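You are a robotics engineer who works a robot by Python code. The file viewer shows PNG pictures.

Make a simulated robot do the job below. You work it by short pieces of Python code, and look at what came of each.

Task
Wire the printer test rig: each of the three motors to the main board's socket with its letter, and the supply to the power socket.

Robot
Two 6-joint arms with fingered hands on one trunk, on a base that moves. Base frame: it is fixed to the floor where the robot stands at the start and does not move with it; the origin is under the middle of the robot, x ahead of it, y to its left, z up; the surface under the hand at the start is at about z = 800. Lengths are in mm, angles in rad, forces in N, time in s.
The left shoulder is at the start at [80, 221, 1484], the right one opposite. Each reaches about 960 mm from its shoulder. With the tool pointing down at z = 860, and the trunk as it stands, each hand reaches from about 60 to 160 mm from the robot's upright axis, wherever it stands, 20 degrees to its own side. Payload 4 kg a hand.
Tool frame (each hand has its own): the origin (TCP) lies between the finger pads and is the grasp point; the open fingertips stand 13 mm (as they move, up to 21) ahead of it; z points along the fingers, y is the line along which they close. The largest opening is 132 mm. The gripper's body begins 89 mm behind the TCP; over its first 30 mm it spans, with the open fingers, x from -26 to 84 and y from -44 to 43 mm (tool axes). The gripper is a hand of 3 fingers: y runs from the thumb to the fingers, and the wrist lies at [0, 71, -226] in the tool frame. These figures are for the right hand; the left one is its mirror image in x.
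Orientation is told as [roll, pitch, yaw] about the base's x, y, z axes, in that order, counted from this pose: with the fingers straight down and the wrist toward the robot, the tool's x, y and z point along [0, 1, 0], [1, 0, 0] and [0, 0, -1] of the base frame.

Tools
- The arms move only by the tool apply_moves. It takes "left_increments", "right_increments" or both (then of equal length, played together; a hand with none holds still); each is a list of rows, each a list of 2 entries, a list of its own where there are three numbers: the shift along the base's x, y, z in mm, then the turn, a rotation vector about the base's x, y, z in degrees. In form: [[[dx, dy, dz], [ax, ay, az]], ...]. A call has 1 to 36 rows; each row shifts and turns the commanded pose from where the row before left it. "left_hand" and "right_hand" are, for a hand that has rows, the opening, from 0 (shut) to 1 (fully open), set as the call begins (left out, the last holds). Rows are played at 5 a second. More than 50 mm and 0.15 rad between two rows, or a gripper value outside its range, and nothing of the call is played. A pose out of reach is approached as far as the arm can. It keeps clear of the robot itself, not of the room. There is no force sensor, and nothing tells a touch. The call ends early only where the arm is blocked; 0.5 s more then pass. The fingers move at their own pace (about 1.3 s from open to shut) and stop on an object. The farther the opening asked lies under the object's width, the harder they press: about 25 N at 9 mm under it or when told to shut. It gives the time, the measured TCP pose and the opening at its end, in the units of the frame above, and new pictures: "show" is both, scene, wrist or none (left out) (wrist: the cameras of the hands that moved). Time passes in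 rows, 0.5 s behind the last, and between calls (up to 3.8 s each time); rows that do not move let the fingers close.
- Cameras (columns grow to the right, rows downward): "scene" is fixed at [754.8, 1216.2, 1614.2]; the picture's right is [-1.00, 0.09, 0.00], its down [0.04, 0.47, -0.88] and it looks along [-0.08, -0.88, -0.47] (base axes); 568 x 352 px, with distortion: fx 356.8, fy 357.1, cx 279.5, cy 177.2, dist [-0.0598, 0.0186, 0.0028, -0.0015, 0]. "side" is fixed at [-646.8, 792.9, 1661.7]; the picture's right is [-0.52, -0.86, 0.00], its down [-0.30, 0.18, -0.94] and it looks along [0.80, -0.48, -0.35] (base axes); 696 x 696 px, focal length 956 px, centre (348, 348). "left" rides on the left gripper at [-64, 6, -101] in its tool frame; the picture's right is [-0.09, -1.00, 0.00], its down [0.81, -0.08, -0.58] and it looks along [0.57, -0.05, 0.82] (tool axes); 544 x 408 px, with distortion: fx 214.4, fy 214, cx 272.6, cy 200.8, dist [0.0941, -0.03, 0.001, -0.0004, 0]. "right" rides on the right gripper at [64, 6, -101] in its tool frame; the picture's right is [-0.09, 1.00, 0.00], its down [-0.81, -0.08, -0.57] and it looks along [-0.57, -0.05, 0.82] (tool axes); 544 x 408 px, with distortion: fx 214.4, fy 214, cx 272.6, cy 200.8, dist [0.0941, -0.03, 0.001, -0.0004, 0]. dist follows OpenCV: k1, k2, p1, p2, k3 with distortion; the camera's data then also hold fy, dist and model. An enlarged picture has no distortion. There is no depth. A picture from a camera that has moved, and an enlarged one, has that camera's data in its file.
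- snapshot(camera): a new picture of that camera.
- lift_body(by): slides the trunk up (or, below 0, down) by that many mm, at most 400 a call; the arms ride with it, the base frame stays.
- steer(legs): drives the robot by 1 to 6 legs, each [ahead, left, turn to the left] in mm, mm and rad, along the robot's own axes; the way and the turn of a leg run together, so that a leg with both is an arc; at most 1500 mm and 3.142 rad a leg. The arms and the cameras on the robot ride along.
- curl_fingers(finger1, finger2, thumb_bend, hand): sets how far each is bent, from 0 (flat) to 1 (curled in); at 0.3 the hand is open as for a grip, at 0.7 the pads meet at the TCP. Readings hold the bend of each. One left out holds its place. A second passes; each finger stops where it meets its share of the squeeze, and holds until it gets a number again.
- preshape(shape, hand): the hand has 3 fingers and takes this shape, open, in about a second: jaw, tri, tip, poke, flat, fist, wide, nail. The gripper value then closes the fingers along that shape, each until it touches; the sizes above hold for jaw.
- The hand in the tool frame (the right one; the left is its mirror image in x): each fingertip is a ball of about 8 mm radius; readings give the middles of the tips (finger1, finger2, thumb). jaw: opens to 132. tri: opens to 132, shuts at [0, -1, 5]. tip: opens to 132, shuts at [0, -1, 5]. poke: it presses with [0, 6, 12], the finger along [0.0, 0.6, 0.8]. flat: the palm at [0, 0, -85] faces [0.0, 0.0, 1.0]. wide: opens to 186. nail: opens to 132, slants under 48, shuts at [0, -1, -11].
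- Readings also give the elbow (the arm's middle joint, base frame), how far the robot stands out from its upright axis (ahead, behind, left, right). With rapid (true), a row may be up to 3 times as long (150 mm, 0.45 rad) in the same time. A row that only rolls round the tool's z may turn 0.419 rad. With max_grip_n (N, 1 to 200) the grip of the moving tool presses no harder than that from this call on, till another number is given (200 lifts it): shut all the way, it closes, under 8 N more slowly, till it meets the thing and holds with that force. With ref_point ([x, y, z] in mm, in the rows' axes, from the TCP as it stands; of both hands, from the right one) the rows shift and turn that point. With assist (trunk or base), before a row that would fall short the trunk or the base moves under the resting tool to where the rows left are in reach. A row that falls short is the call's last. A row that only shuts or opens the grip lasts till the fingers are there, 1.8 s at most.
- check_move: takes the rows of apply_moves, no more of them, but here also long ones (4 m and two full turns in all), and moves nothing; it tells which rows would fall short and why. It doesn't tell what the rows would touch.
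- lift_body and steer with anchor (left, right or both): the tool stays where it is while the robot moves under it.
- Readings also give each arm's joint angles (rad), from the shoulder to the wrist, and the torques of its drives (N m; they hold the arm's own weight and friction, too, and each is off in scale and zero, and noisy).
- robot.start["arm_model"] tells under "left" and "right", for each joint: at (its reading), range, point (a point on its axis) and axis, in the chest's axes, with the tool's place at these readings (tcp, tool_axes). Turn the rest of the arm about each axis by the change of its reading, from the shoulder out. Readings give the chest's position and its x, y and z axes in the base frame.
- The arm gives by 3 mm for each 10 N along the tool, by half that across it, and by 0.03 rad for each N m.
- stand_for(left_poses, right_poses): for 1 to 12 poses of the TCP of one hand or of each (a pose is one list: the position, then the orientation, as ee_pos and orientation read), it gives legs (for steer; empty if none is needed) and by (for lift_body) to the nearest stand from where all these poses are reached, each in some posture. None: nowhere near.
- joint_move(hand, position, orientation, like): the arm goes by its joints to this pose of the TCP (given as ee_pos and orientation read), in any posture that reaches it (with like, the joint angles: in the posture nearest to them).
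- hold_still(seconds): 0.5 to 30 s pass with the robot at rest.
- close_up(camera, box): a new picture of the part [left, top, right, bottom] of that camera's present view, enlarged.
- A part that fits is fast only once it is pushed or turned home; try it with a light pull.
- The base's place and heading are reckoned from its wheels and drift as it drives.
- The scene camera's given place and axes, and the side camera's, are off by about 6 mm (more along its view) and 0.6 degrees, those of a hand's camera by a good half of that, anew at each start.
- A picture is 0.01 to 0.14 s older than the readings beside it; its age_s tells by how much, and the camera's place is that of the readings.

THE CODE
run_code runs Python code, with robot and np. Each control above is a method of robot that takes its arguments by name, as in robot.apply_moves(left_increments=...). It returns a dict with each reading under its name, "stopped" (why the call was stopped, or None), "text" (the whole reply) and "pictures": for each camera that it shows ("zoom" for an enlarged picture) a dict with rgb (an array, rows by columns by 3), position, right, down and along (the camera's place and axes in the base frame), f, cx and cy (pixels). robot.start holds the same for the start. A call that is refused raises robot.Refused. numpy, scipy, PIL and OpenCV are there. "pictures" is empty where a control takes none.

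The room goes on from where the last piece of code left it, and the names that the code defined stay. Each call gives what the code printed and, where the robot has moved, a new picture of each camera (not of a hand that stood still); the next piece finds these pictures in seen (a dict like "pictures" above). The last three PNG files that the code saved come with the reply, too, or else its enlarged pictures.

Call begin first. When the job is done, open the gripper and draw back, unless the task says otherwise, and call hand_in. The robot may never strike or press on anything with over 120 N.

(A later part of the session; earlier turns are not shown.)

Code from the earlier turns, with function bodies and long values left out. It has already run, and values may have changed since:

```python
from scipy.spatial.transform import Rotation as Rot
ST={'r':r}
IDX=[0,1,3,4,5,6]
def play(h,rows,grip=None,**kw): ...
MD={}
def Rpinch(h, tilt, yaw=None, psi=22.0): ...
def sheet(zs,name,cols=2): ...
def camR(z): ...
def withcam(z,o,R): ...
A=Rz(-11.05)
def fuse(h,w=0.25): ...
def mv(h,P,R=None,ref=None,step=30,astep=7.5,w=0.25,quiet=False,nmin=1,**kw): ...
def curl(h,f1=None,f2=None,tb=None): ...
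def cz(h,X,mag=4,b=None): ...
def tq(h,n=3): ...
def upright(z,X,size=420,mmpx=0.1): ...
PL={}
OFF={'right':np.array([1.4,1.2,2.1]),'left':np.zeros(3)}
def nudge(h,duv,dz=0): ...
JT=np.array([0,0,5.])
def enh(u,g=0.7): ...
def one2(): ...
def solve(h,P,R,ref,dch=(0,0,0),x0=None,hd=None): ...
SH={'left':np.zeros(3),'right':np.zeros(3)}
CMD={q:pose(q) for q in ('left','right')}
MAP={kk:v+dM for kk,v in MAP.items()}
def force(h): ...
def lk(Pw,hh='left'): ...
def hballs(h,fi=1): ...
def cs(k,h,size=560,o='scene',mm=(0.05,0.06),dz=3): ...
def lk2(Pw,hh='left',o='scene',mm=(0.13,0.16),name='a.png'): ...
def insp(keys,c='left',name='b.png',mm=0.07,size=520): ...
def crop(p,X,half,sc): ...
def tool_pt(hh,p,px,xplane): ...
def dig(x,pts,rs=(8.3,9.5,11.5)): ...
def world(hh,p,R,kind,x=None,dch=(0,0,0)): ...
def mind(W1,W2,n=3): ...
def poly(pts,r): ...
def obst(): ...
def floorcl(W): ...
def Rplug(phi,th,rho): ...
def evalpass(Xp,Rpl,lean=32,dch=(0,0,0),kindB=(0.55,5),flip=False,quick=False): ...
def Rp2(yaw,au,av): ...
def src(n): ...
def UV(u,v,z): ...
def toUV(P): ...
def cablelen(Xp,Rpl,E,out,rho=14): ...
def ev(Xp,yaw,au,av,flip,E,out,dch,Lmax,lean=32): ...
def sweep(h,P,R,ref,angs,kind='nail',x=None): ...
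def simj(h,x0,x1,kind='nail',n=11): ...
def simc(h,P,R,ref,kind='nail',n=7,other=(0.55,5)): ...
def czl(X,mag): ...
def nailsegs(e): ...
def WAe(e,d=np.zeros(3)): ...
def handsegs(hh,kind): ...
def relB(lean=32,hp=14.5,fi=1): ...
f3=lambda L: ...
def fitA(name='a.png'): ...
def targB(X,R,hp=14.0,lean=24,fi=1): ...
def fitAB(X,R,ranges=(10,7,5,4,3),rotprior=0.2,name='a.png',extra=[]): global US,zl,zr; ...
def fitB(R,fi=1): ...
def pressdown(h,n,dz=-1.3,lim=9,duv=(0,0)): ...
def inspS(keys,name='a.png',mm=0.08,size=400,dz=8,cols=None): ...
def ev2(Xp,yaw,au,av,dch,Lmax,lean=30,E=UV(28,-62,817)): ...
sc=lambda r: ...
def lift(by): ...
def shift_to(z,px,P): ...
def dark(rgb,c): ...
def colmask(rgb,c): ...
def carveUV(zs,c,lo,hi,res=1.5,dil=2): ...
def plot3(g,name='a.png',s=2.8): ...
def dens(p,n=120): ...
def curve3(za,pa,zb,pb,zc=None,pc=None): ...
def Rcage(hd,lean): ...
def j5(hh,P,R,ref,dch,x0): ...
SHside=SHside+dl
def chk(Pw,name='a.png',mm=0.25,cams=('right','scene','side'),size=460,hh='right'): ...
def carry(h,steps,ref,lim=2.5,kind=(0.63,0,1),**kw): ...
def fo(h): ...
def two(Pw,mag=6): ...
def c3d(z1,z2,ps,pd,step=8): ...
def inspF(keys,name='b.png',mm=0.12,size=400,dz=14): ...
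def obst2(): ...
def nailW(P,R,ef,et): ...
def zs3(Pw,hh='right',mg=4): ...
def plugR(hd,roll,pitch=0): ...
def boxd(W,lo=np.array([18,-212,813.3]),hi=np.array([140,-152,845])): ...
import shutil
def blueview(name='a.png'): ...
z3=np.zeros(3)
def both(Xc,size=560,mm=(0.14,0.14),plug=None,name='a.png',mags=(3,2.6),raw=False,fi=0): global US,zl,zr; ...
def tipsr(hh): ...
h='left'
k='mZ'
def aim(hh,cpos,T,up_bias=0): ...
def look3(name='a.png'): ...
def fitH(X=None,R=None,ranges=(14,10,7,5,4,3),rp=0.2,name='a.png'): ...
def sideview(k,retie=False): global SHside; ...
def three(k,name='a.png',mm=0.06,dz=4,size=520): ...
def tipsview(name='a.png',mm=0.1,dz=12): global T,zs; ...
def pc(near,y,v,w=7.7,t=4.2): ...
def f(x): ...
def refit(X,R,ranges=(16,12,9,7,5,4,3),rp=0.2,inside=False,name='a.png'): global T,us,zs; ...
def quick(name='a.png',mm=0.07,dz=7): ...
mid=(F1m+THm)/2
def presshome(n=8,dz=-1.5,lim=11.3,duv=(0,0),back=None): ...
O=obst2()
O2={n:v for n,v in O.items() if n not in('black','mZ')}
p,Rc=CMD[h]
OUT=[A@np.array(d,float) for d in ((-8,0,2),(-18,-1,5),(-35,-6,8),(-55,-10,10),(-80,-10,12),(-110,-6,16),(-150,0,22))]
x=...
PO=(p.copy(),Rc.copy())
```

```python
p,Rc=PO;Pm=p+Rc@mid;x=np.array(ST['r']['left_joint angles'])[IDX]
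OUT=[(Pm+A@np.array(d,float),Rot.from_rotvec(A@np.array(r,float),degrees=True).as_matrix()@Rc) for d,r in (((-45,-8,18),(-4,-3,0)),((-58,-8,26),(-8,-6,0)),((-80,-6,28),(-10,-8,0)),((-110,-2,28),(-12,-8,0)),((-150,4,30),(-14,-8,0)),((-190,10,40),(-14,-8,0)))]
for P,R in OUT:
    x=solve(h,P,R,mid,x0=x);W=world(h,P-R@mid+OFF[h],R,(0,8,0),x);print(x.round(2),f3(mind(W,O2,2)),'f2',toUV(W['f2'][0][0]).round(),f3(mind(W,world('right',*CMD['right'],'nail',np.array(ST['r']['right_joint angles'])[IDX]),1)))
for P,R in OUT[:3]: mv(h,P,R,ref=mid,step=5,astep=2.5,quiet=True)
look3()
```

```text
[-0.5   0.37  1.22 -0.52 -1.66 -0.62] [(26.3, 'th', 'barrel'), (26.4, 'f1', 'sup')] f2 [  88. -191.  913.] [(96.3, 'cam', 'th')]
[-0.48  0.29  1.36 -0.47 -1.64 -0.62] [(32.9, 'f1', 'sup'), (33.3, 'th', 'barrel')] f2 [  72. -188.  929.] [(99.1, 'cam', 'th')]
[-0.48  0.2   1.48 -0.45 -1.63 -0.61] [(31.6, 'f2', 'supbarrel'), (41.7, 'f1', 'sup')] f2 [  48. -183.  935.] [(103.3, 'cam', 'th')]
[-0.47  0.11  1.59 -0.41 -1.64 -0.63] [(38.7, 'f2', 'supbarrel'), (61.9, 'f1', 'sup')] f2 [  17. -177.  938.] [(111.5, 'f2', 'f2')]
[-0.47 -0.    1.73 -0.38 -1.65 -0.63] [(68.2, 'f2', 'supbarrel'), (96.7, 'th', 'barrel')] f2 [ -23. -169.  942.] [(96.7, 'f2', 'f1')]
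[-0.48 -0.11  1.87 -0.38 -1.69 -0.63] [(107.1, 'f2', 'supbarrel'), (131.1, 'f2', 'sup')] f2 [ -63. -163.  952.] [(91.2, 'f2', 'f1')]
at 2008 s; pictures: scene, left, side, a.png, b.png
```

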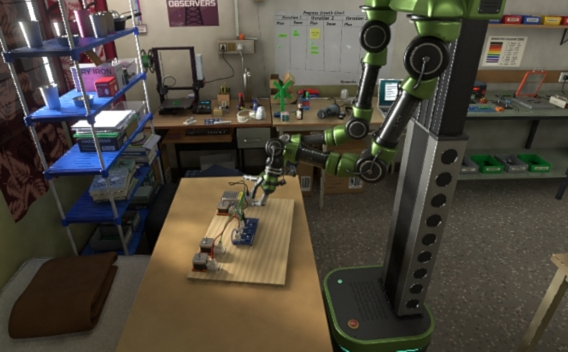

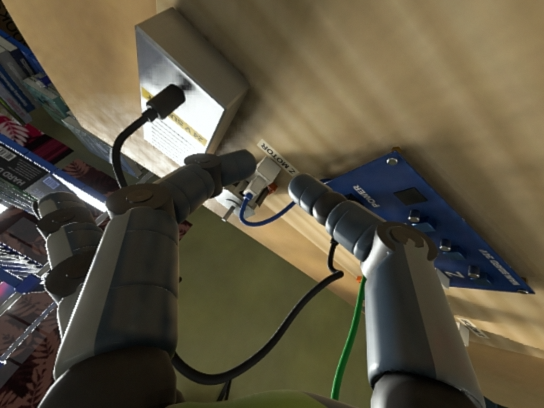

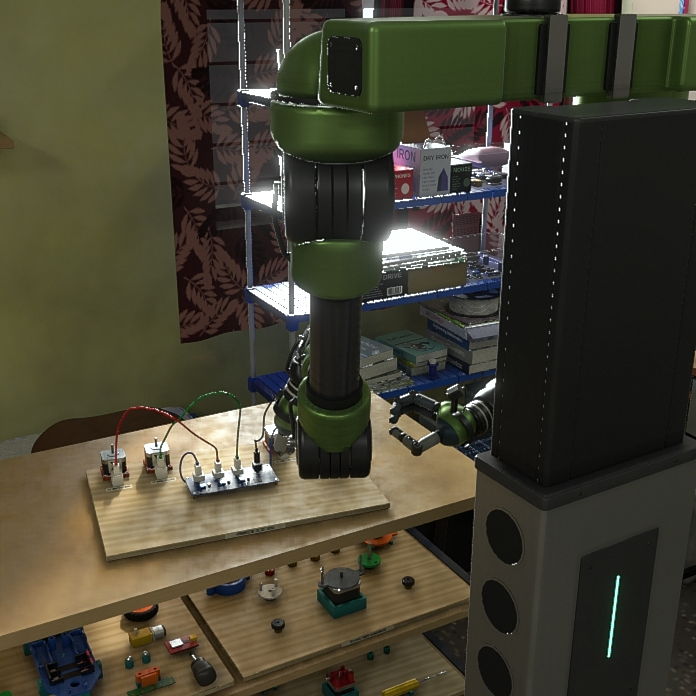

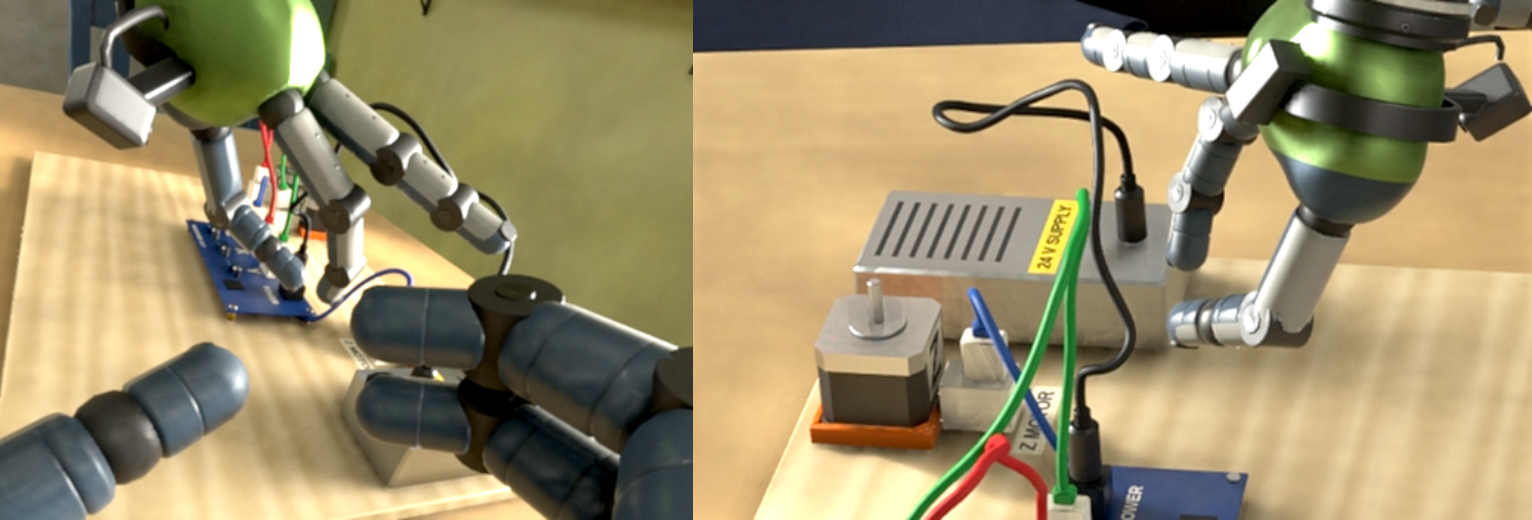

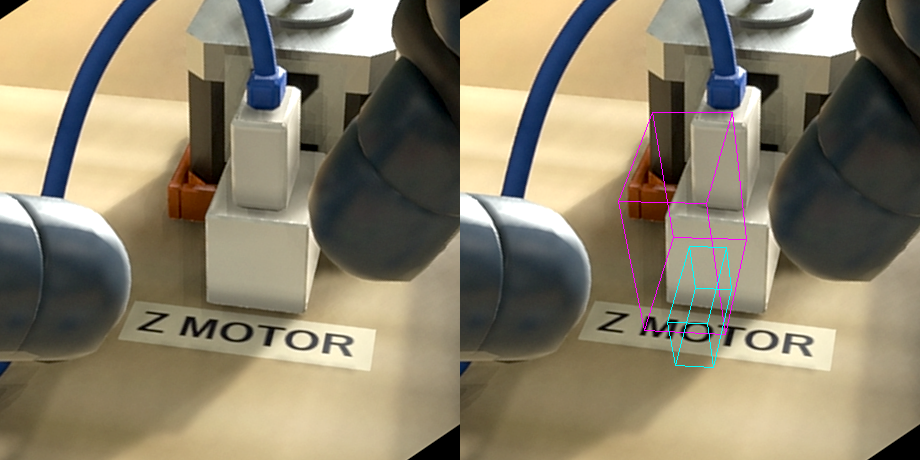

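```python
for P,R in OUT[3:5]: mv(h,P,R,ref=mid,step=10,astep=3,quiet=True)
curl('left',0.62,0.6,0.63);ST['r']=robot.hold_still(seconds=1.5)
inspS(['sup','bP','mZ','bZ','bY','mY','bX','mX'],'a.png',mm=0.1,size=380,dz=12,cols=4)
insp(['sup','bP','mZ'],'left','b.png',mm=0.1,size=460)
```

```text
left tips [[-12.1, 20.5, 5.5], [11.8, 47.2, 11.9], [-1.0, -20.9, 4.1]] [0.62, 0.45, 0.63]
at 2014 s; pictures: scene, left, side, a.png, b.png
```

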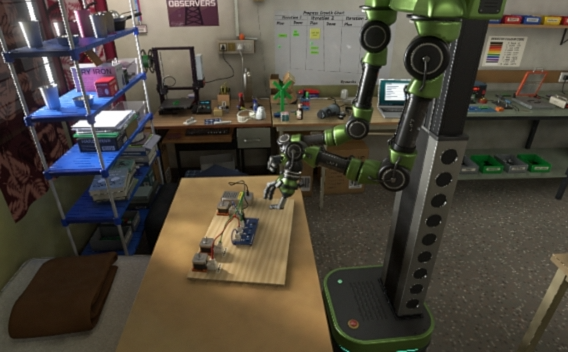

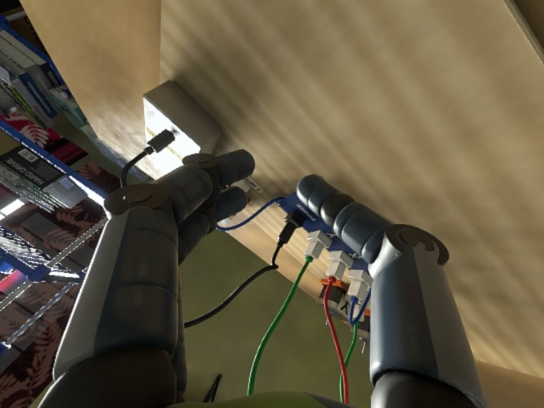

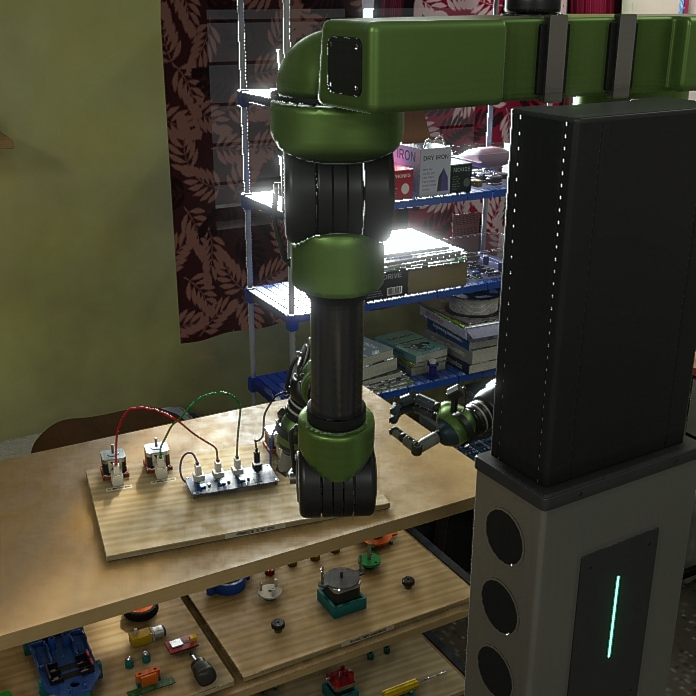

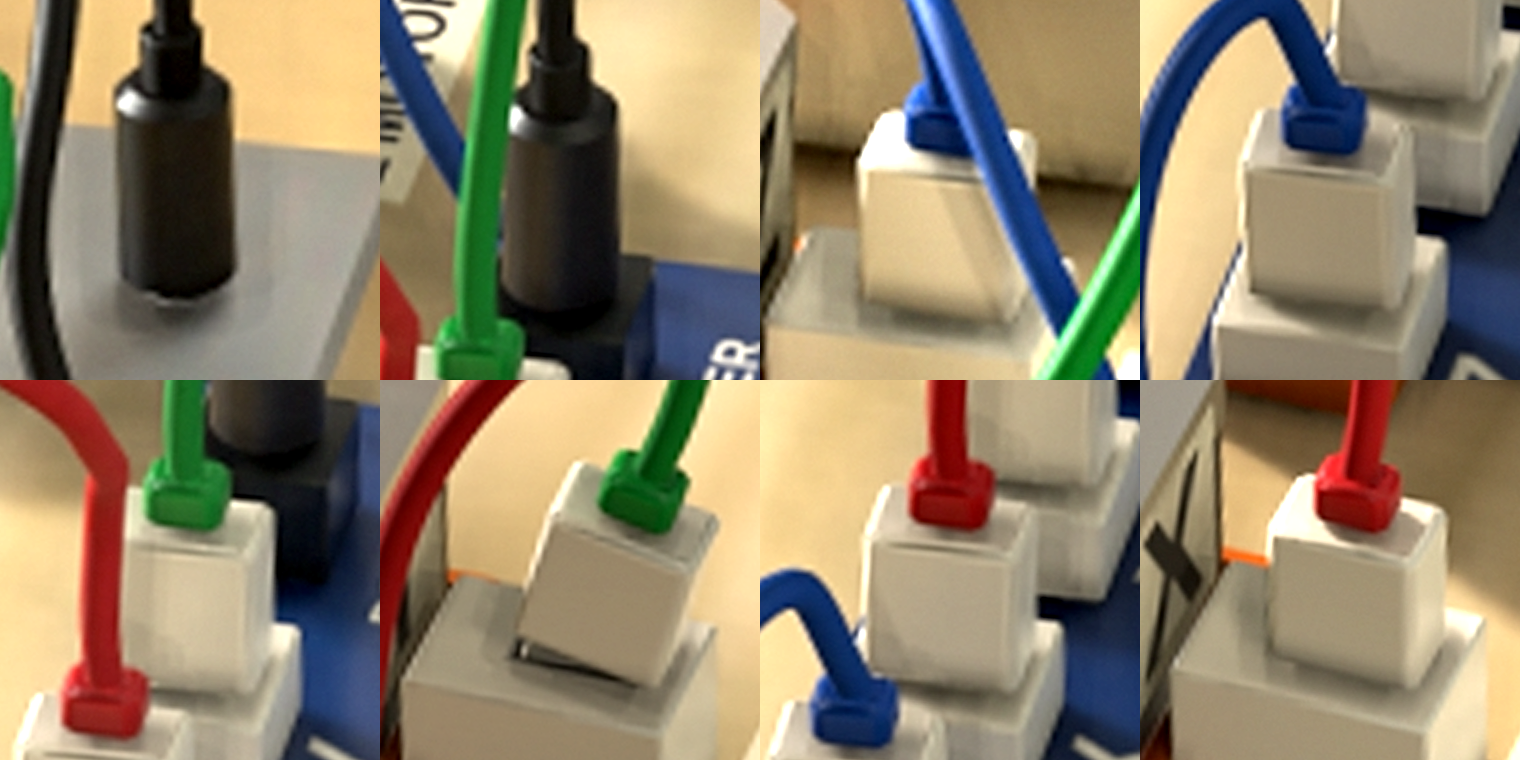

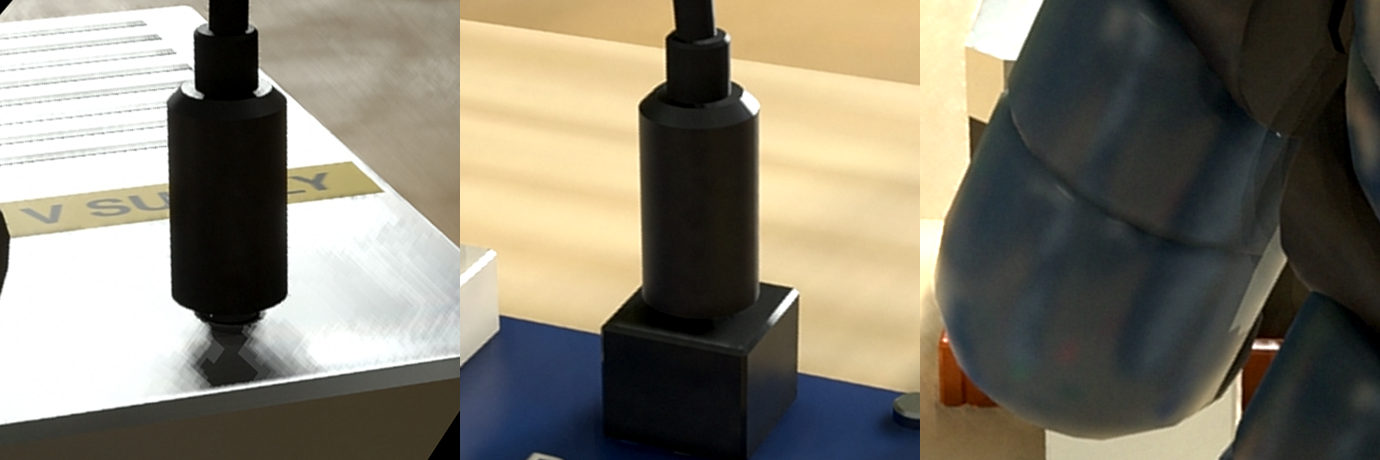

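```python
P1=UV(-150,60,960);R1_=Rpinch('left',-30,20,0)
if simc('left',P1,R1_,JT,kind=(0.63,9,0),n=5,other='nail'):
    mv('left',P1,R1_,ref=JT,step=25,astep=6)
    P2=np.array([640,680,1200.]);R2_=Rpinch('left',-25,60,0)
    if simc('left',P2,R2_,JT,kind=(0.63,9,0),n=6,other='nail'): mv('left',P2,R2_,ref=JT,step=40,astep=6)
z1,z2=two(UV(50,-100,900),7)
```

```text
0.25 [-0.35 -0.12  1.89 -0.42 -1.46 -1.09] rig 37.5 ('f2', 'black') other 159.6 ('f1', 'th') floor 68.1 th
0.5 [-0.18 -0.21  2.02 -0.31 -1.23 -1.6 ] rig 65.3 ('f2', 'black') other 204.0 ('f2', 'th') floor 91.7 th
0.75 [ 0.03 -0.25  2.1  -0.03 -1.09 -2.21] rig 109.6 ('f2', 'black') other 248.9 ('f2', 'th') floor 113.5 f1
1.0 [ 0.25 -0.23  2.14  0.35 -1.14 -2.85] rig 121.5 ('th', 'green') other 297.0 ('f2', 'th') floor 139.4 th
left pinch [629.   234.84 963.31] read-cmd [0.51 0.49 0.17] q [0.244, -0.241, 0.0, 2.161, 0.347, -1.141, -2.85]
0.2 [ 0.47 -0.13  2.21  0.38 -1.33 -2.87] rig 147.8 ('th', 'red') other 325.7 ('upper', 'upper') floor 187.4 th
0.4 [ 0.66  0.03  2.21  0.39 -1.5  -2.86] rig 195.5 ('th', 'red') other 325.7 ('upper', 'upper') floor 242.7 f1
0.6 [ 0.8   0.21  2.14  0.37 -1.61 -2.83] rig 261.6 ('f2', 'red') other 325.7 ('upper', 'upper') floor 290.9 f1
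0.8 [ 0.91  0.41  2.01  0.34 -1.67 -2.8 ] rig 338.8 ('f2', 'red') other 325.7 ('upper', 'upper') floor 339.0 f1
1.0 [ 0.98  0.62  1.83  0.28 -1.68 -2.77] rig 425.3 ('upper', 'red') other 325.7 ('upper', 'upper') floor 387.1 f1
left pinch [ 644.71  677.7  1203.05] read-cmd [0.43 1.44 0.97] q [0.991, 0.614, 0.0, 1.852, 0.288, -1.695, -2.765]
at 2022 s; pictures: scene, left, side, a.png
```

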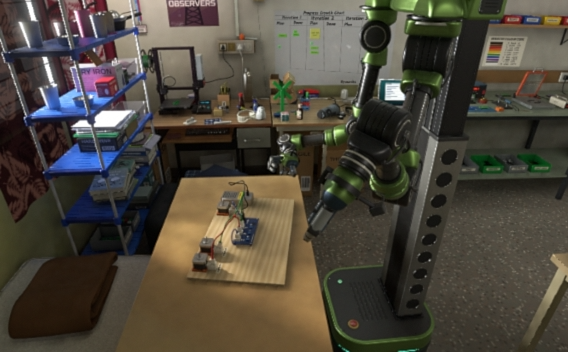

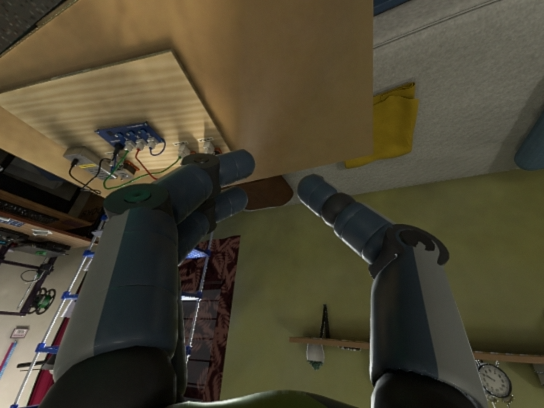

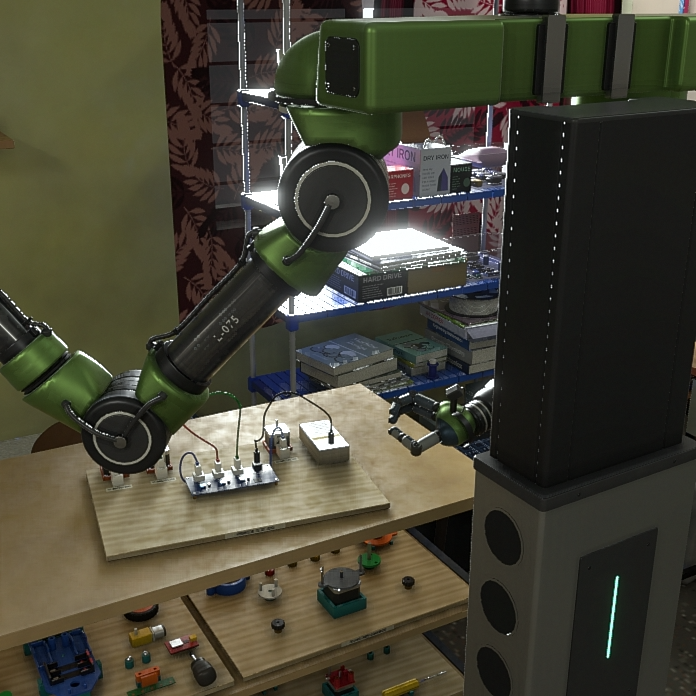

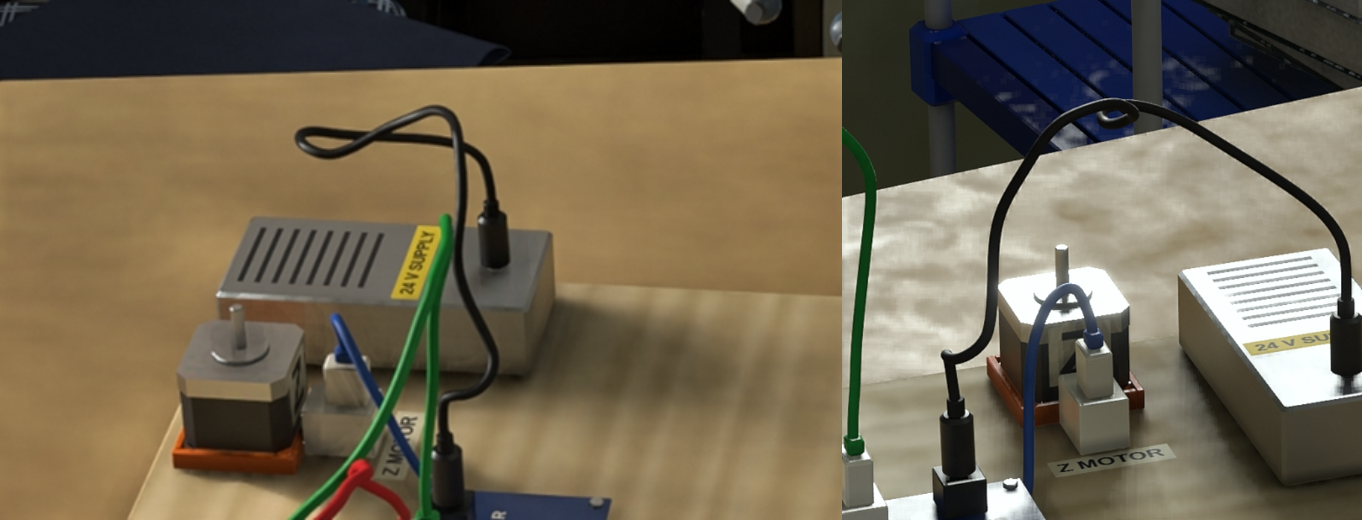

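```python
cv=c3d(z1,z2,[(492,200),(488,168),(470,147),(440,139),(380,135),(320,131),(299,138),(312,152),(345,148),(400,124),(435,109),(455,125),(462,170),(458,250),(470,305),(493,355),(485,385),(450,398),(445,430)],[(1346,295),(1340,245),(1310,205),(1250,162),(1190,125),(1140,105),(1112,112),(1101,118),(1120,122),(1133,112),(1120,103),(1080,112),(1040,142),(1005,205),(992,270),(988,335),(965,355),(948,355),(955,395)],step=12)
inspF(['sup','bP'],'a.png',mm=0.06,size=380,dz=5)
x0=np.array(ST['r']['right_joint angles'])[IDX]
for kk in ('sup','bP'):
  for hd_ in (-11,20,50,80,110,140,169):
    o=[]
    for dz in (0,-25):
        P=MAP[kk]+[0,0,14];R=Rcage(hd_,0);x=None
        for xs in ([-.3,.5,1.0,.3,-1.9,0.5-np.radians(hd_-80)],):
            m=MD['right'];lo=m['lo'].copy();m['lo'][4]=-2.6;x=solve('right',P,R,JT,(0,0,dz),np.array(xs));m['lo'][:]=lo
        o.append(None if x is None else x.round(2).tolist())
    print(kk,hd_,o)
```

```text
Traceback (most recent call last):
  File "code497", line 1, in <module>
    cv=c3d(z1,z2,[(492,200),(488,168),(470,147),(440,139),(380,135),(320,131),(299,138),(312,152),(345,148),(400,124),(435,109),(455,125),(462,170),(458,250),(470,305),(493,355),(485,385),(450,398),(445,430)],[(1346,295),(1340,245),(1310,205),(1250,162),(1190,125),(1140,105),(1112,112),(1101,118),(1120,122),(1133,112),(1120,103),(1080,112),(1040,142),(1005,205),(992,270),(988,335),(965,355),(948,355),(955,395)],step=12)
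  File "code396", line 7, in c3d
    cv,er=curve3(z1,np.array(ps)*z1['rgb'].shape[0]/520,z2,(np.array(pd)-[842,0])*696/520);L=np.r_[0,np.cumsum(np.linalg.norm(np.diff(cv[::step],axis=0),axis=1))]
          ~~~~~~^^^^^^^^^^^^^^^^^^^^^^^^^^^^^^^^^^^^^^^^^^^^^^^^^^^^^^^^^^^^^^^^^^^^^^^^^^
  File "code377", line 5, in curve3
    ra=[ray(za,*q) for q in dens(pa)];rb=[ray(zb,*q) for q in dens(pb)];oa,ob=ra[0][0],rb[0][0];da=np.array([r[1] for r in ra]);db=np.array([r[1] for r in rb])
        ~~~^^^^^^^
TypeError: 'numpy.ndarray' object is not callable
at 2022 s; pictures: none, as the robot has not moved
```

```python
def ray(z,u,v):
    d=np.array(z['along'])+(u-z['cx'])/z['f']*np.array(z['right'])+(v-z['cy'])/z['f']*np.array(z['down']);return np.array(z['position']),d/np.linalg.norm(d)
cv=c3d(z1,z2,[(492,200),(488,168),(470,147),(440,139),(380,135),(320,131),(299,138),(312,152),(345,148),(400,124),(435,109),(455,125),(462,170),(458,250),(470,305),(493,355),(485,385),(450,398),(445,430)],[(1346,295),(1340,245),(1310,205),(1250,162),(1190,125),(1140,105),(1112,112),(1101,118),(1120,122),(1133,112),(1120,103),(1080,112),(1040,142),(1005,205),(992,270),(988,335),(965,355),(948,355),(955,395)],step=8)
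print([toUV(q).round().tolist() for q in cv[::8]])
inspF(['sup','bP'],'a.png',mm=0.06,size=380,dz=5)
x0=np.array(ST['r']['right_joint angles'])[IDX]
for kk in ('sup','bP'):
  for hd_ in (-11,20,50,80,110,140,169):
    o=[]
    for dz in (0,-25):
        P=MAP[kk]+[0,0,14];R=Rcage(hd_,0);x=None
        for xs in ([-.3,.5,1.0,.3,-1.9,0.5-np.radians(hd_-80)],):
            m=MD['right'];lo=m['lo'].copy();m['lo'][4]=-2.6;x=solve('right',P,R,JT,(0,0,dz),np.array(xs));m['lo'][:]=lo
        o.append(None if x is None else x.round(2).tolist())
    print(kk,hd_,o)
```

```text
[  41. -189.  876.] 0.9 0
[  44. -187.  895.] 0.9 20
[  57. -182.  905.] 0.3 37
[  75. -172.  912.] 0.2 59
[  89. -159.  919.] 0.0 79
[  98. -145.  928.] 0.9 98
[  95. -126.  937.] 0.8 119
[  88. -113.  937.] 0.6 134
[  69. -113.  944.] 0.1 153
[  51. -112.  954.] 0.1 174
[ 37. -95. 964.] 0.4 198
[ 28. -77. 962.] 0.3 218
[ 26. -65. 948.] 0.3 237
[ 26. -57. 932.] 0.3 255
[ 22. -52. 914.] 0.2 273
[ 15. -49. 898.] 0.2 291
[ 15. -35. 889.] 0.4 307
[ 29. -38. 874.] 0.6 328
[[-642.0, -474.0, 876.0], [-639.0, -472.0, 895.0], [-627.0, -464.0, 905.0], [-612.0, -450.0, 912.0], [-601.0, -436.0, 919.0], [-595.0, -420.0, 928.0], [-602.0, -401.0, 937.0], [-611.0, -391.0, 937.0], [-629.0, -394.0, 944.0], [-647.0, -396.0, 954.0], [-664.0, -383.0, 964.0], [-676.0, -366.0, 962.0], [-681.0, -355.0, 948.0], [-682.0, -348.0, 932.0], [-687.0, -343.0, 914.0], [-694.0, -341.0, 898.0], [-698.0, -328.0, 889.0], [-683.0, -328.0, 874.0]]
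sup -11 [[-0.15, 0.38, 1.21, 0.66, -1.37, 1.85], [-0.15, 0.38, 1.29, 0.66, -1.43, 1.9]]
sup 20 [[-0.15, 0.51, 1.01, 0.68, -1.67, 1.38], [-0.15, 0.5, 1.1, 0.69, -1.73, 1.43]]
sup 50 [[-0.18, 0.64, 0.78, 0.54, -1.88, 0.92], [-0.18, 0.62, 0.9, 0.56, -1.96, 0.97]]
sup 80 [[-0.23, 0.76, 0.56, 0.27, -1.97, 0.42], [-0.23, 0.72, 0.72, 0.29, -2.08, 0.45]]
sup 110 [[-0.29, 0.81, 0.46, -0.05, -1.98, -0.07], [-0.29, 0.75, 0.66, -0.05, -2.11, -0.08]]
sup 140 [[-0.34, 0.73, 0.62, -0.36, -1.96, -0.57], [-0.34, 0.69, 0.77, -0.38, -2.06, -0.61]]
sup 169 [[-0.39, 0.6, 0.85, -0.59, -1.83, -1.04], [-0.39, 0.59, 0.95, -0.61, -1.9, -1.1]]
bP -11 [[-0.41, 0.6, 0.83, 0.64, -1.09, 1.96], [-0.41, 0.58, 0.94, 0.62, -1.16, 2.01]]
bP 20 [[-0.39, 0.83, 0.4, 0.73, -1.3, 1.37], [-0.39, 0.75, 0.63, 0.71, -1.41, 1.47]]
bP 50 [None, None]
bP 80 [None, None]
bP 110 [None, None]
bP 140 [None, None]
bP 169 [None, None]
at 2022 s; pictures: a.png
```

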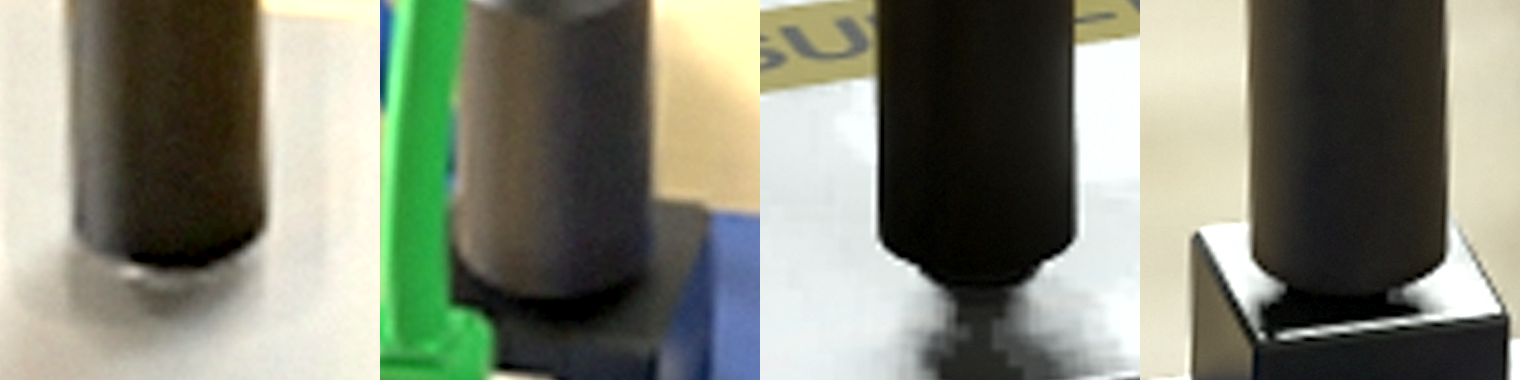

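```python
BL=[UV(*q) for q in cv[::8]]
h='right';k='sup'
p,Rc=CMD[h]
Ps=UV(-60,-230,960);Rs=Rcage(14,0)
print(simc(h,Ps,Rs,JT,kind='nail',n=6,other=(0.63,9,0)))
O=obst2()
def jawW(P,R,e,x=None,hh='right'):
    Dd=handsegs(hh,(0.63,e,0));s=1 if hh=='right' else -1;act=[(8+e,4.8),(24+e*.8,-16),(37+e*.4,-48),(25,-100)]
    Dd['f1']=dig(12*s,act);Dd['f2']=dig(-12*s,act);p=P-R@JT
    return {n:[(p+R@a,p+R@b,r) for a,b,r in v] for n,v in Dd.items()}
for hd_ in (0,14,28):
  for d in ((-40,-15,60),(-30,-12,25),(0,0,25),(0,0,14)):
    R=Rcage(hd_,0);P=MAP[k]+A@np.array(d,float)-R[:,1]*3;print(hd_,d,f3(mind(jawW(P,R,16),{n:O[n] for n in('black','green')},2)))
```

```text
0.2 [ 0.31 -0.13  1.63  1.18 -1.84 -0.15] rig 128.0 ('f2', 'supbarrel') other 325.7 ('upper', 'upper') floor 101.1 box
0.4 [ 0.2  -0.16  1.84  1.08 -1.77  0.37] rig 127.9 ('f1', 'supbarrel') other 325.7 ('upper', 'upper') floor 119.6 f2
0.6 [ 0.07 -0.11  1.94  0.95 -1.77  0.89] rig 123.3 ('f1', 'supbarrel') other 325.7 ('upper', 'upper') floor 131.2 f2
0.8 [-0.05  0.03  1.92  0.83 -1.85  1.36] rig 118.8 ('f1', 'supbarrel') other 325.7 ('upper', 'upper') floor 143.0 f2
1.0 [-0.13  0.19  1.77  0.75 -1.95  1.75] rig 114.8 ('f1', 'supbarrel') other 325.5 ('upper', 'upper') floor 154.4 f1
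True
0 (-40, -15, 60) [(34.4, 'f1', 'black'), (43.0, 'th', 'black')]
0 (-30, -12, 25) [(22.0, 'f1', 'black'), (30.7, 'th', 'black')]
0 (0, 0, 25) [(11.4, 'f1', 'black'), (12.7, 'f2', 'black')]
0 (0, 0, 14) [(15.9, 'f1', 'black'), (17.0, 'f2', 'black')]
14 (-40, -15, 60) [(28.7, 'f1', 'black'), (48.8, 'th', 'black')]
14 (-30, -12, 25) [(16.4, 'f1', 'black'), (35.9, 'th', 'black')]
14 (0, 0, 25) [(11.5, 'f1', 'black'), (12.2, 'f2', 'black')]
14 (0, 0, 14) [(16.0, 'f1', 'black'), (16.5, 'f2', 'black')]
28 (-40, -15, 60) [(23.2, 'f1', 'black'), (46.4, 'f2', 'black')]
28 (-30, -12, 25) [(10.6, 'f1', 'black'), (33.2, 'f2', 'black')]
28 (0, 0, 25) [(11.8, 'f1', 'black'), (11.8, 'f2', 'black')]
28 (0, 0, 14) [(16.2, 'f1', 'black'), (16.2, 'f2', 'black')]
at 2022 s; pictures: none, as the robot has not moved
```

```python
Rs=Rcage(10,0)
mv(h,UV(-60,-230,950),Rs,ref=JT,step=20,astep=6)
r=robot.preshape(shape='jaw',hand=h);ST['r']=r
play(h,[[[0,0,0],[0,0,0]]],grip=0.25);ST['r']=robot.hold_still(seconds=0.5);print(ST['r'][h+'_fingertips'])
BC=np.array([0,2.6,5.0])
for d in ((-45,-18,55),(-25,-10,24),(0,0,16)): mv(h,MAP[k]+A@np.array(d,float),Rs,ref=BC,step=8,quiet=True)
ST['r']=robot.hold_still(seconds=0.5);fuse(h)
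chk(MAP[k]+[0,0,14],mm=0.16,size=500)
```

```text
right pinch [665.27 -61.35 950.62] read-cmd [0.45 0.39 1.3 ] q [-0.129, 0.169, 0.0, 1.787, 0.744, -1.894, 1.785]
[[11.8, 24.7, 5.2], [-12.3, 24.0, 5.0], [0.2, -24.7, 3.4]]
at 2036 s; pictures: scene, right, side, a.png
```

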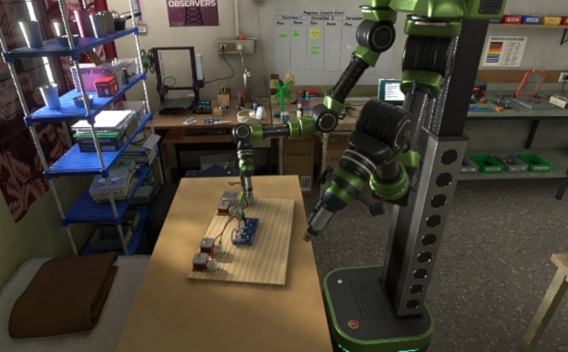

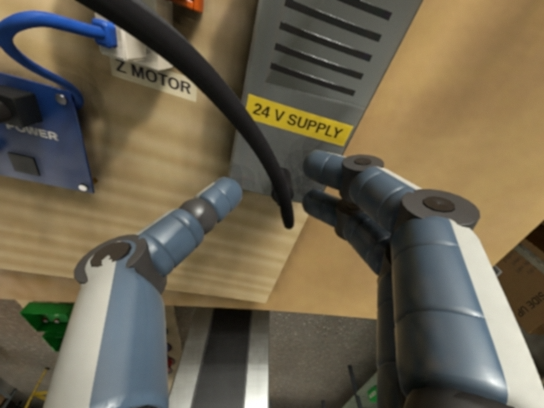

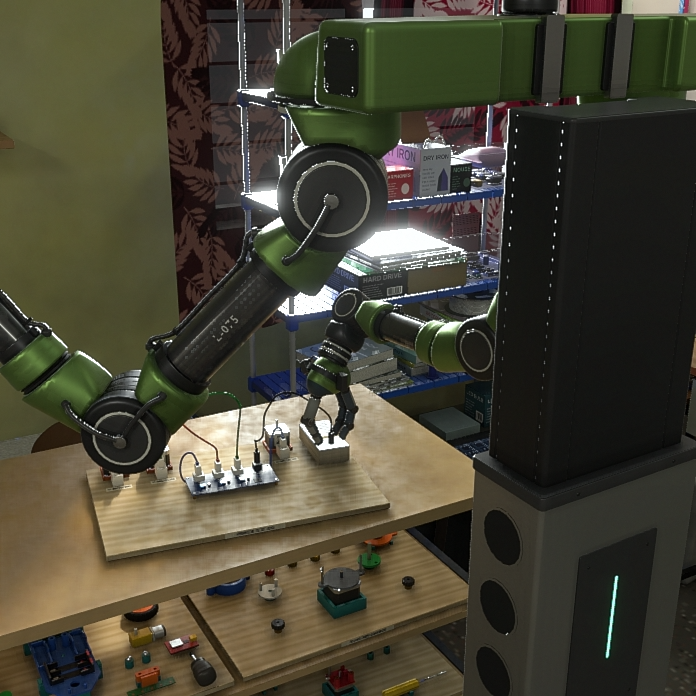

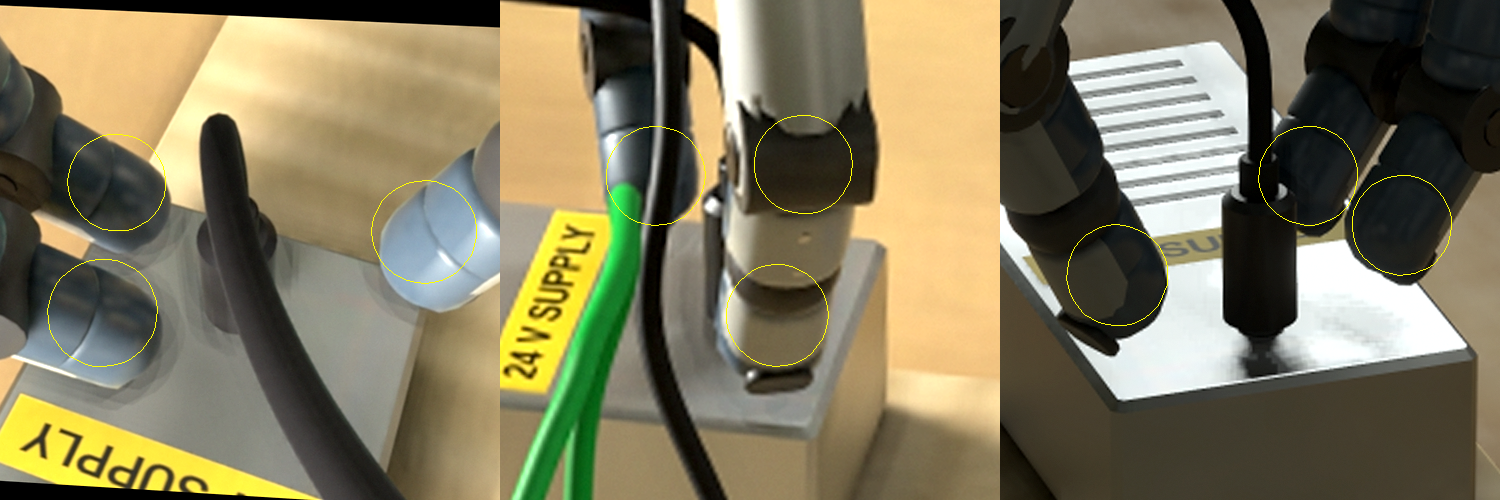

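```python
print(OFF['right']);OFF['right']=np.zeros(3)
p,Rc=CMD[h];mv(h,p+Rc[:,1]*2.5+[0,0,0.5],Rc,ref=z3,quiet=True)
play(h,[[[0,0,0],[0,0,0]]],grip=0.08);ST['r']=robot.hold_still(seconds=0.5);fuse(h);print(ST['r'][h+'_fingertips'])
chk(MAP[k]+[0,0,14],mm=0.11,size=500)
```

```text
[0. 0. 0.]
[[12.2, 12.6, 5.8], [-12.8, 13.4, 5.5], [1.0, -14.0, 3.8]]
at 2038 s; pictures: scene, right, side, a.png
```

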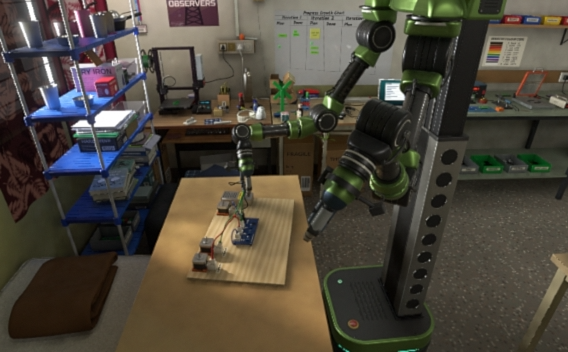

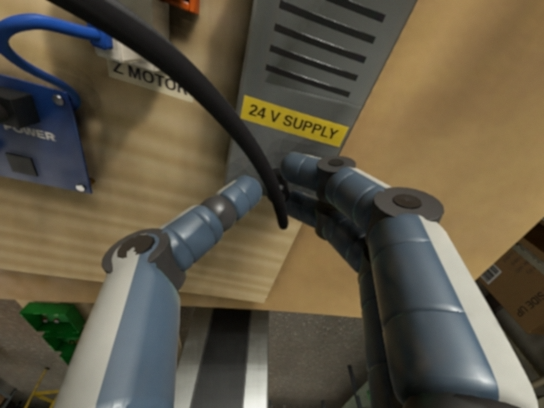

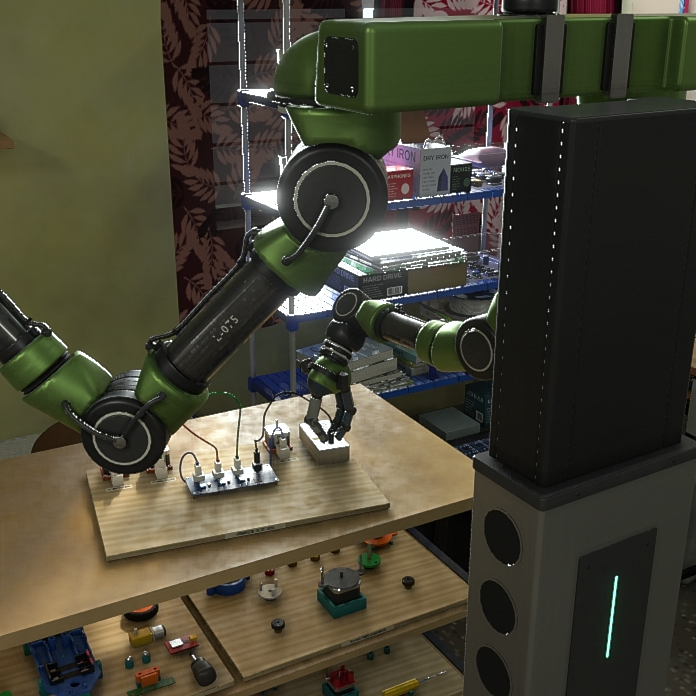

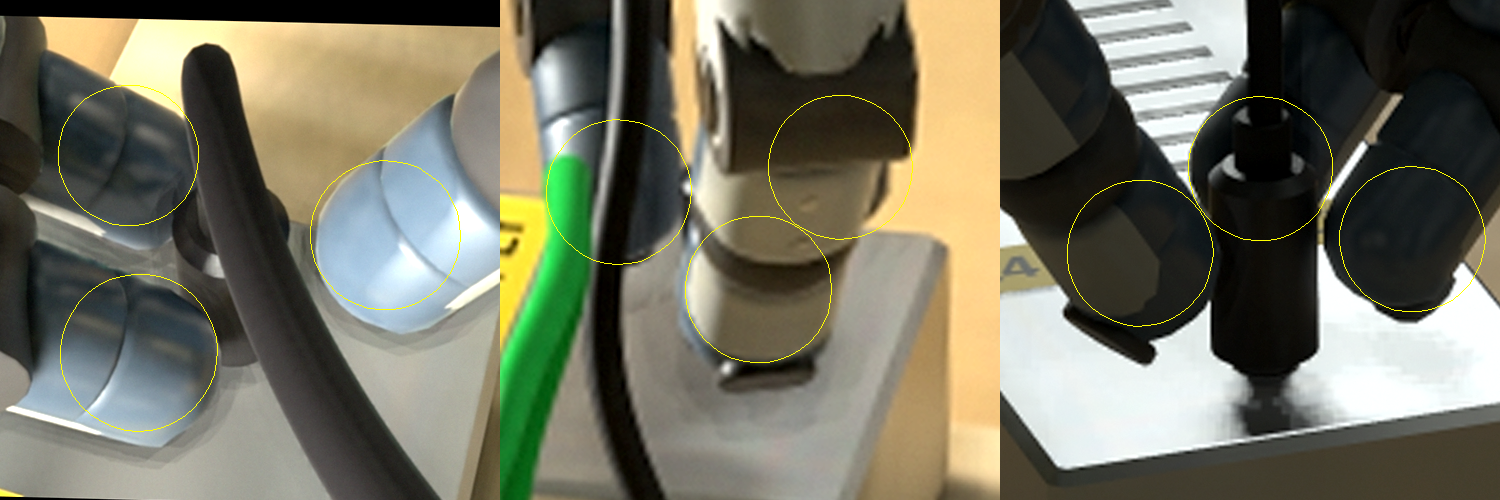

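```python
p,Rc=CMD[h];mv(h,p-Rc[:,0]*0.7,Rc,ref=z3,quiet=True,w=0)
PL['t0']=tq(h,2);PL['X']=MAP[k].copy()
def barrelview(k,name,mm=0.06,dz=8):
    out=[]
    for c,sh,mg in (('scene',SH['scene'],20),('side',SHside,24)):
        z=cz(c,MAP[k]+[0,0,dz]-sh,mg);z=withcam(z,z['position']+sh,camR(z));out.append(enh(upright(z,MAP[k]+[0,0,dz],520,mm),0.7))
    if name: sheet(out,name,2)
    return out
v0=barrelview(k,None)
play(h,[[[0,0,0],[0,0,0]]],grip=0.0,max_grip_n=15);print(ST['r'][h+'_fingertips'],force(h))
v1=barrelview(k,None)
pressdown(h,9,dz=-1.0,lim=14)
v2=barrelview(k,None);print(ST['r'][h+'_fingertips'])
sheet([v0[1],v1[1],v2[1]],'a.png',3)
```

```text
[[12.4, 6.2, 4.6], [-12.0, 1.6, 2.9], [0.2, -6.9, 3.2]] [-0.35  2.58 -3.67]
nudge (0, 0) -1.0 read-cmd [0.04 0.23 1.18] F [-0.57  2.91 -1.88]
nudge (0, 0) -1.0 read-cmd [-0.25  0.18  2.58] F [-1.6   2.85  1.18]
nudge (0, 0) -1.0 read-cmd [-0.16  0.2   3.28] F [-2.12  2.78  2.04]
nudge (0, 0) -1.0 read-cmd [-0.17  0.3   4.18] F [-2.66  2.95  2.26]
nudge (0, 0) -1.0 read-cmd [0.25 0.78 4.19] F [-2.46  3.77  3.19]
nudge (0, 0) -1.0 read-cmd [0.4  1.01 4.69] F [-2.87  2.94  5.78]
nudge (0, 0) -1.0 read-cmd [ 0.11 -0.07  4.29] F [-2.55  3.33  6.3 ]
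nudge (0, 0) -1.0 read-cmd [ 0.22 -0.15  4.89] F [-3.47  3.74  9.02]
nudge (0, 0) -1.0 read-cmd [1.7  1.17 4.49] F [-2.83  3.38 10.08]
[[12.6, 2.2, 4.2], [-12.2, -1.1, 2.0], [0.1, -4.7, 1.0]]
at 2047 s; pictures: scene, right, side, a.png
```

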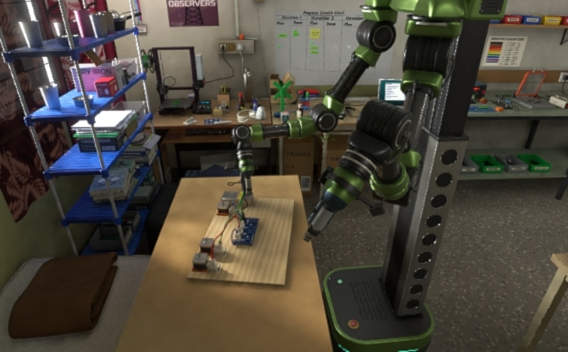

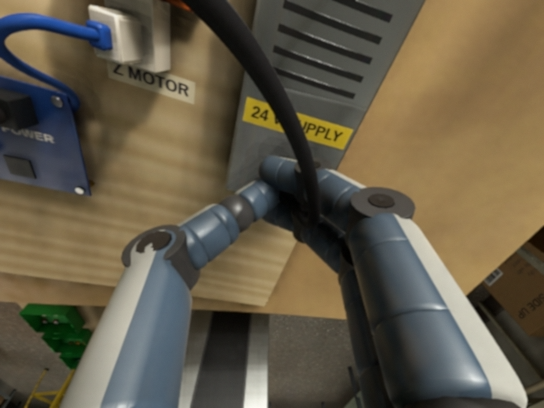

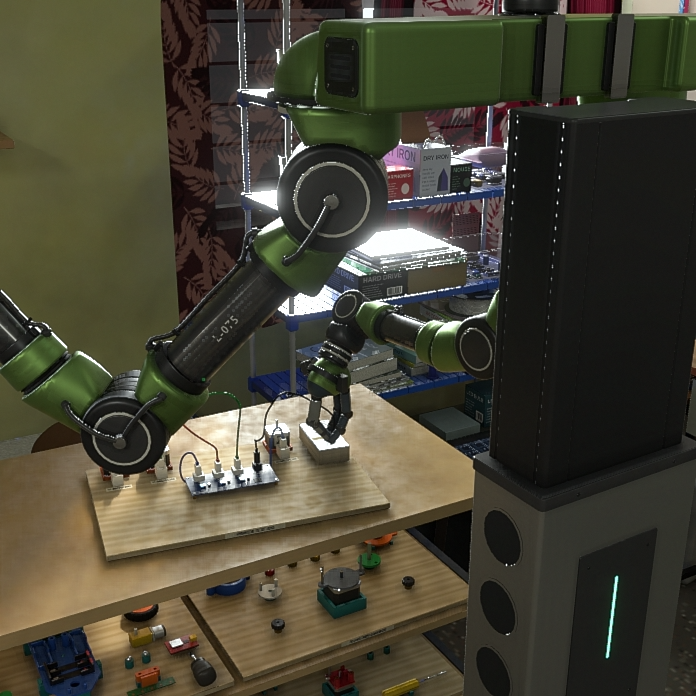

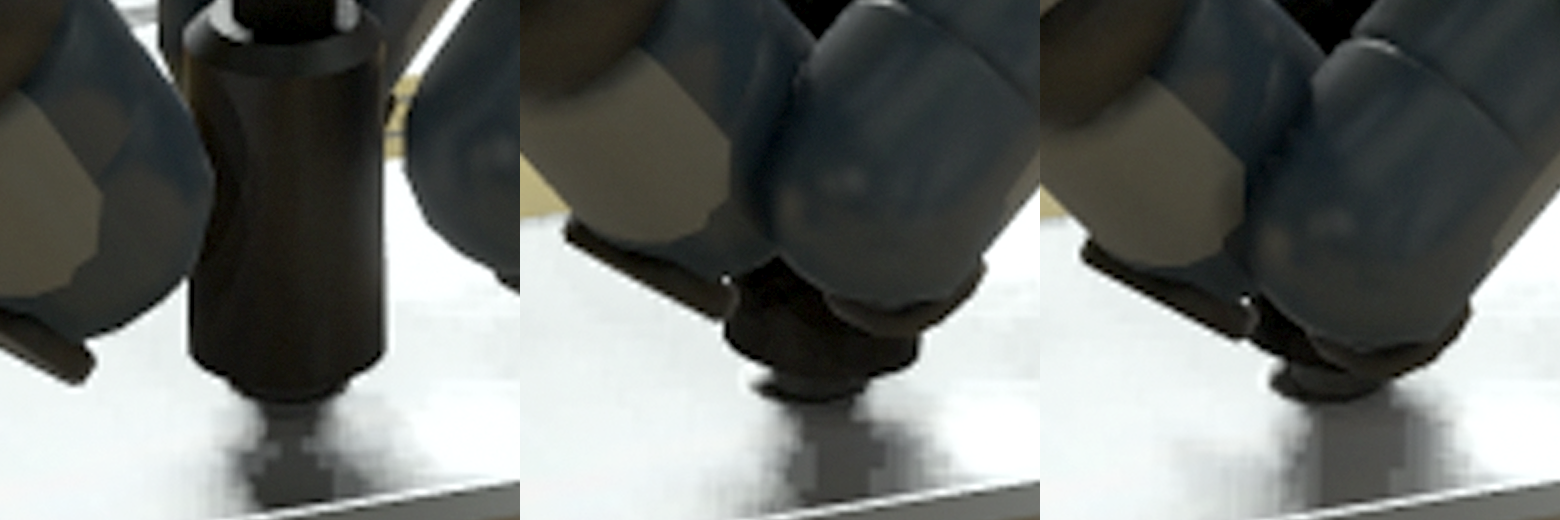

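```python
nudge(h,(0,0),3.0);nudge(h,(0,0),2.0)
print(ST['r'][h+'_bend'])
curl(h,None,None,0.62);ST['r']=robot.hold_still(seconds=0.5);print(ST['r'][h+'_fingertips'],force(h))
chk(MAP[k]+[0,0,20],mm=0.16,size=500)
```

```text
nudge (0, 0) 3.0 read-cmd [1.35 0.89 1.69] F [-2.05  5.06  2.72]
nudge (0, 0) 2.0 read-cmd [-0.31  1.49  2.08] F [-1.71  5.54 -0.78]
[0.73, 0.74, 0.74]
right tips [[12.6, 2.2, 4.2], [-12.2, -1.1, 2.0], [0.5, -21.8, 3.7]] [0.73, 0.74, 0.61]
[[12.6, 2.2, 4.2], [-12.2, -1.1, 2.0], [0.5, -21.8, 3.7]] [0.01 2.03 0.2 ]
at 2051 s; pictures: scene, right, side, a.png
```

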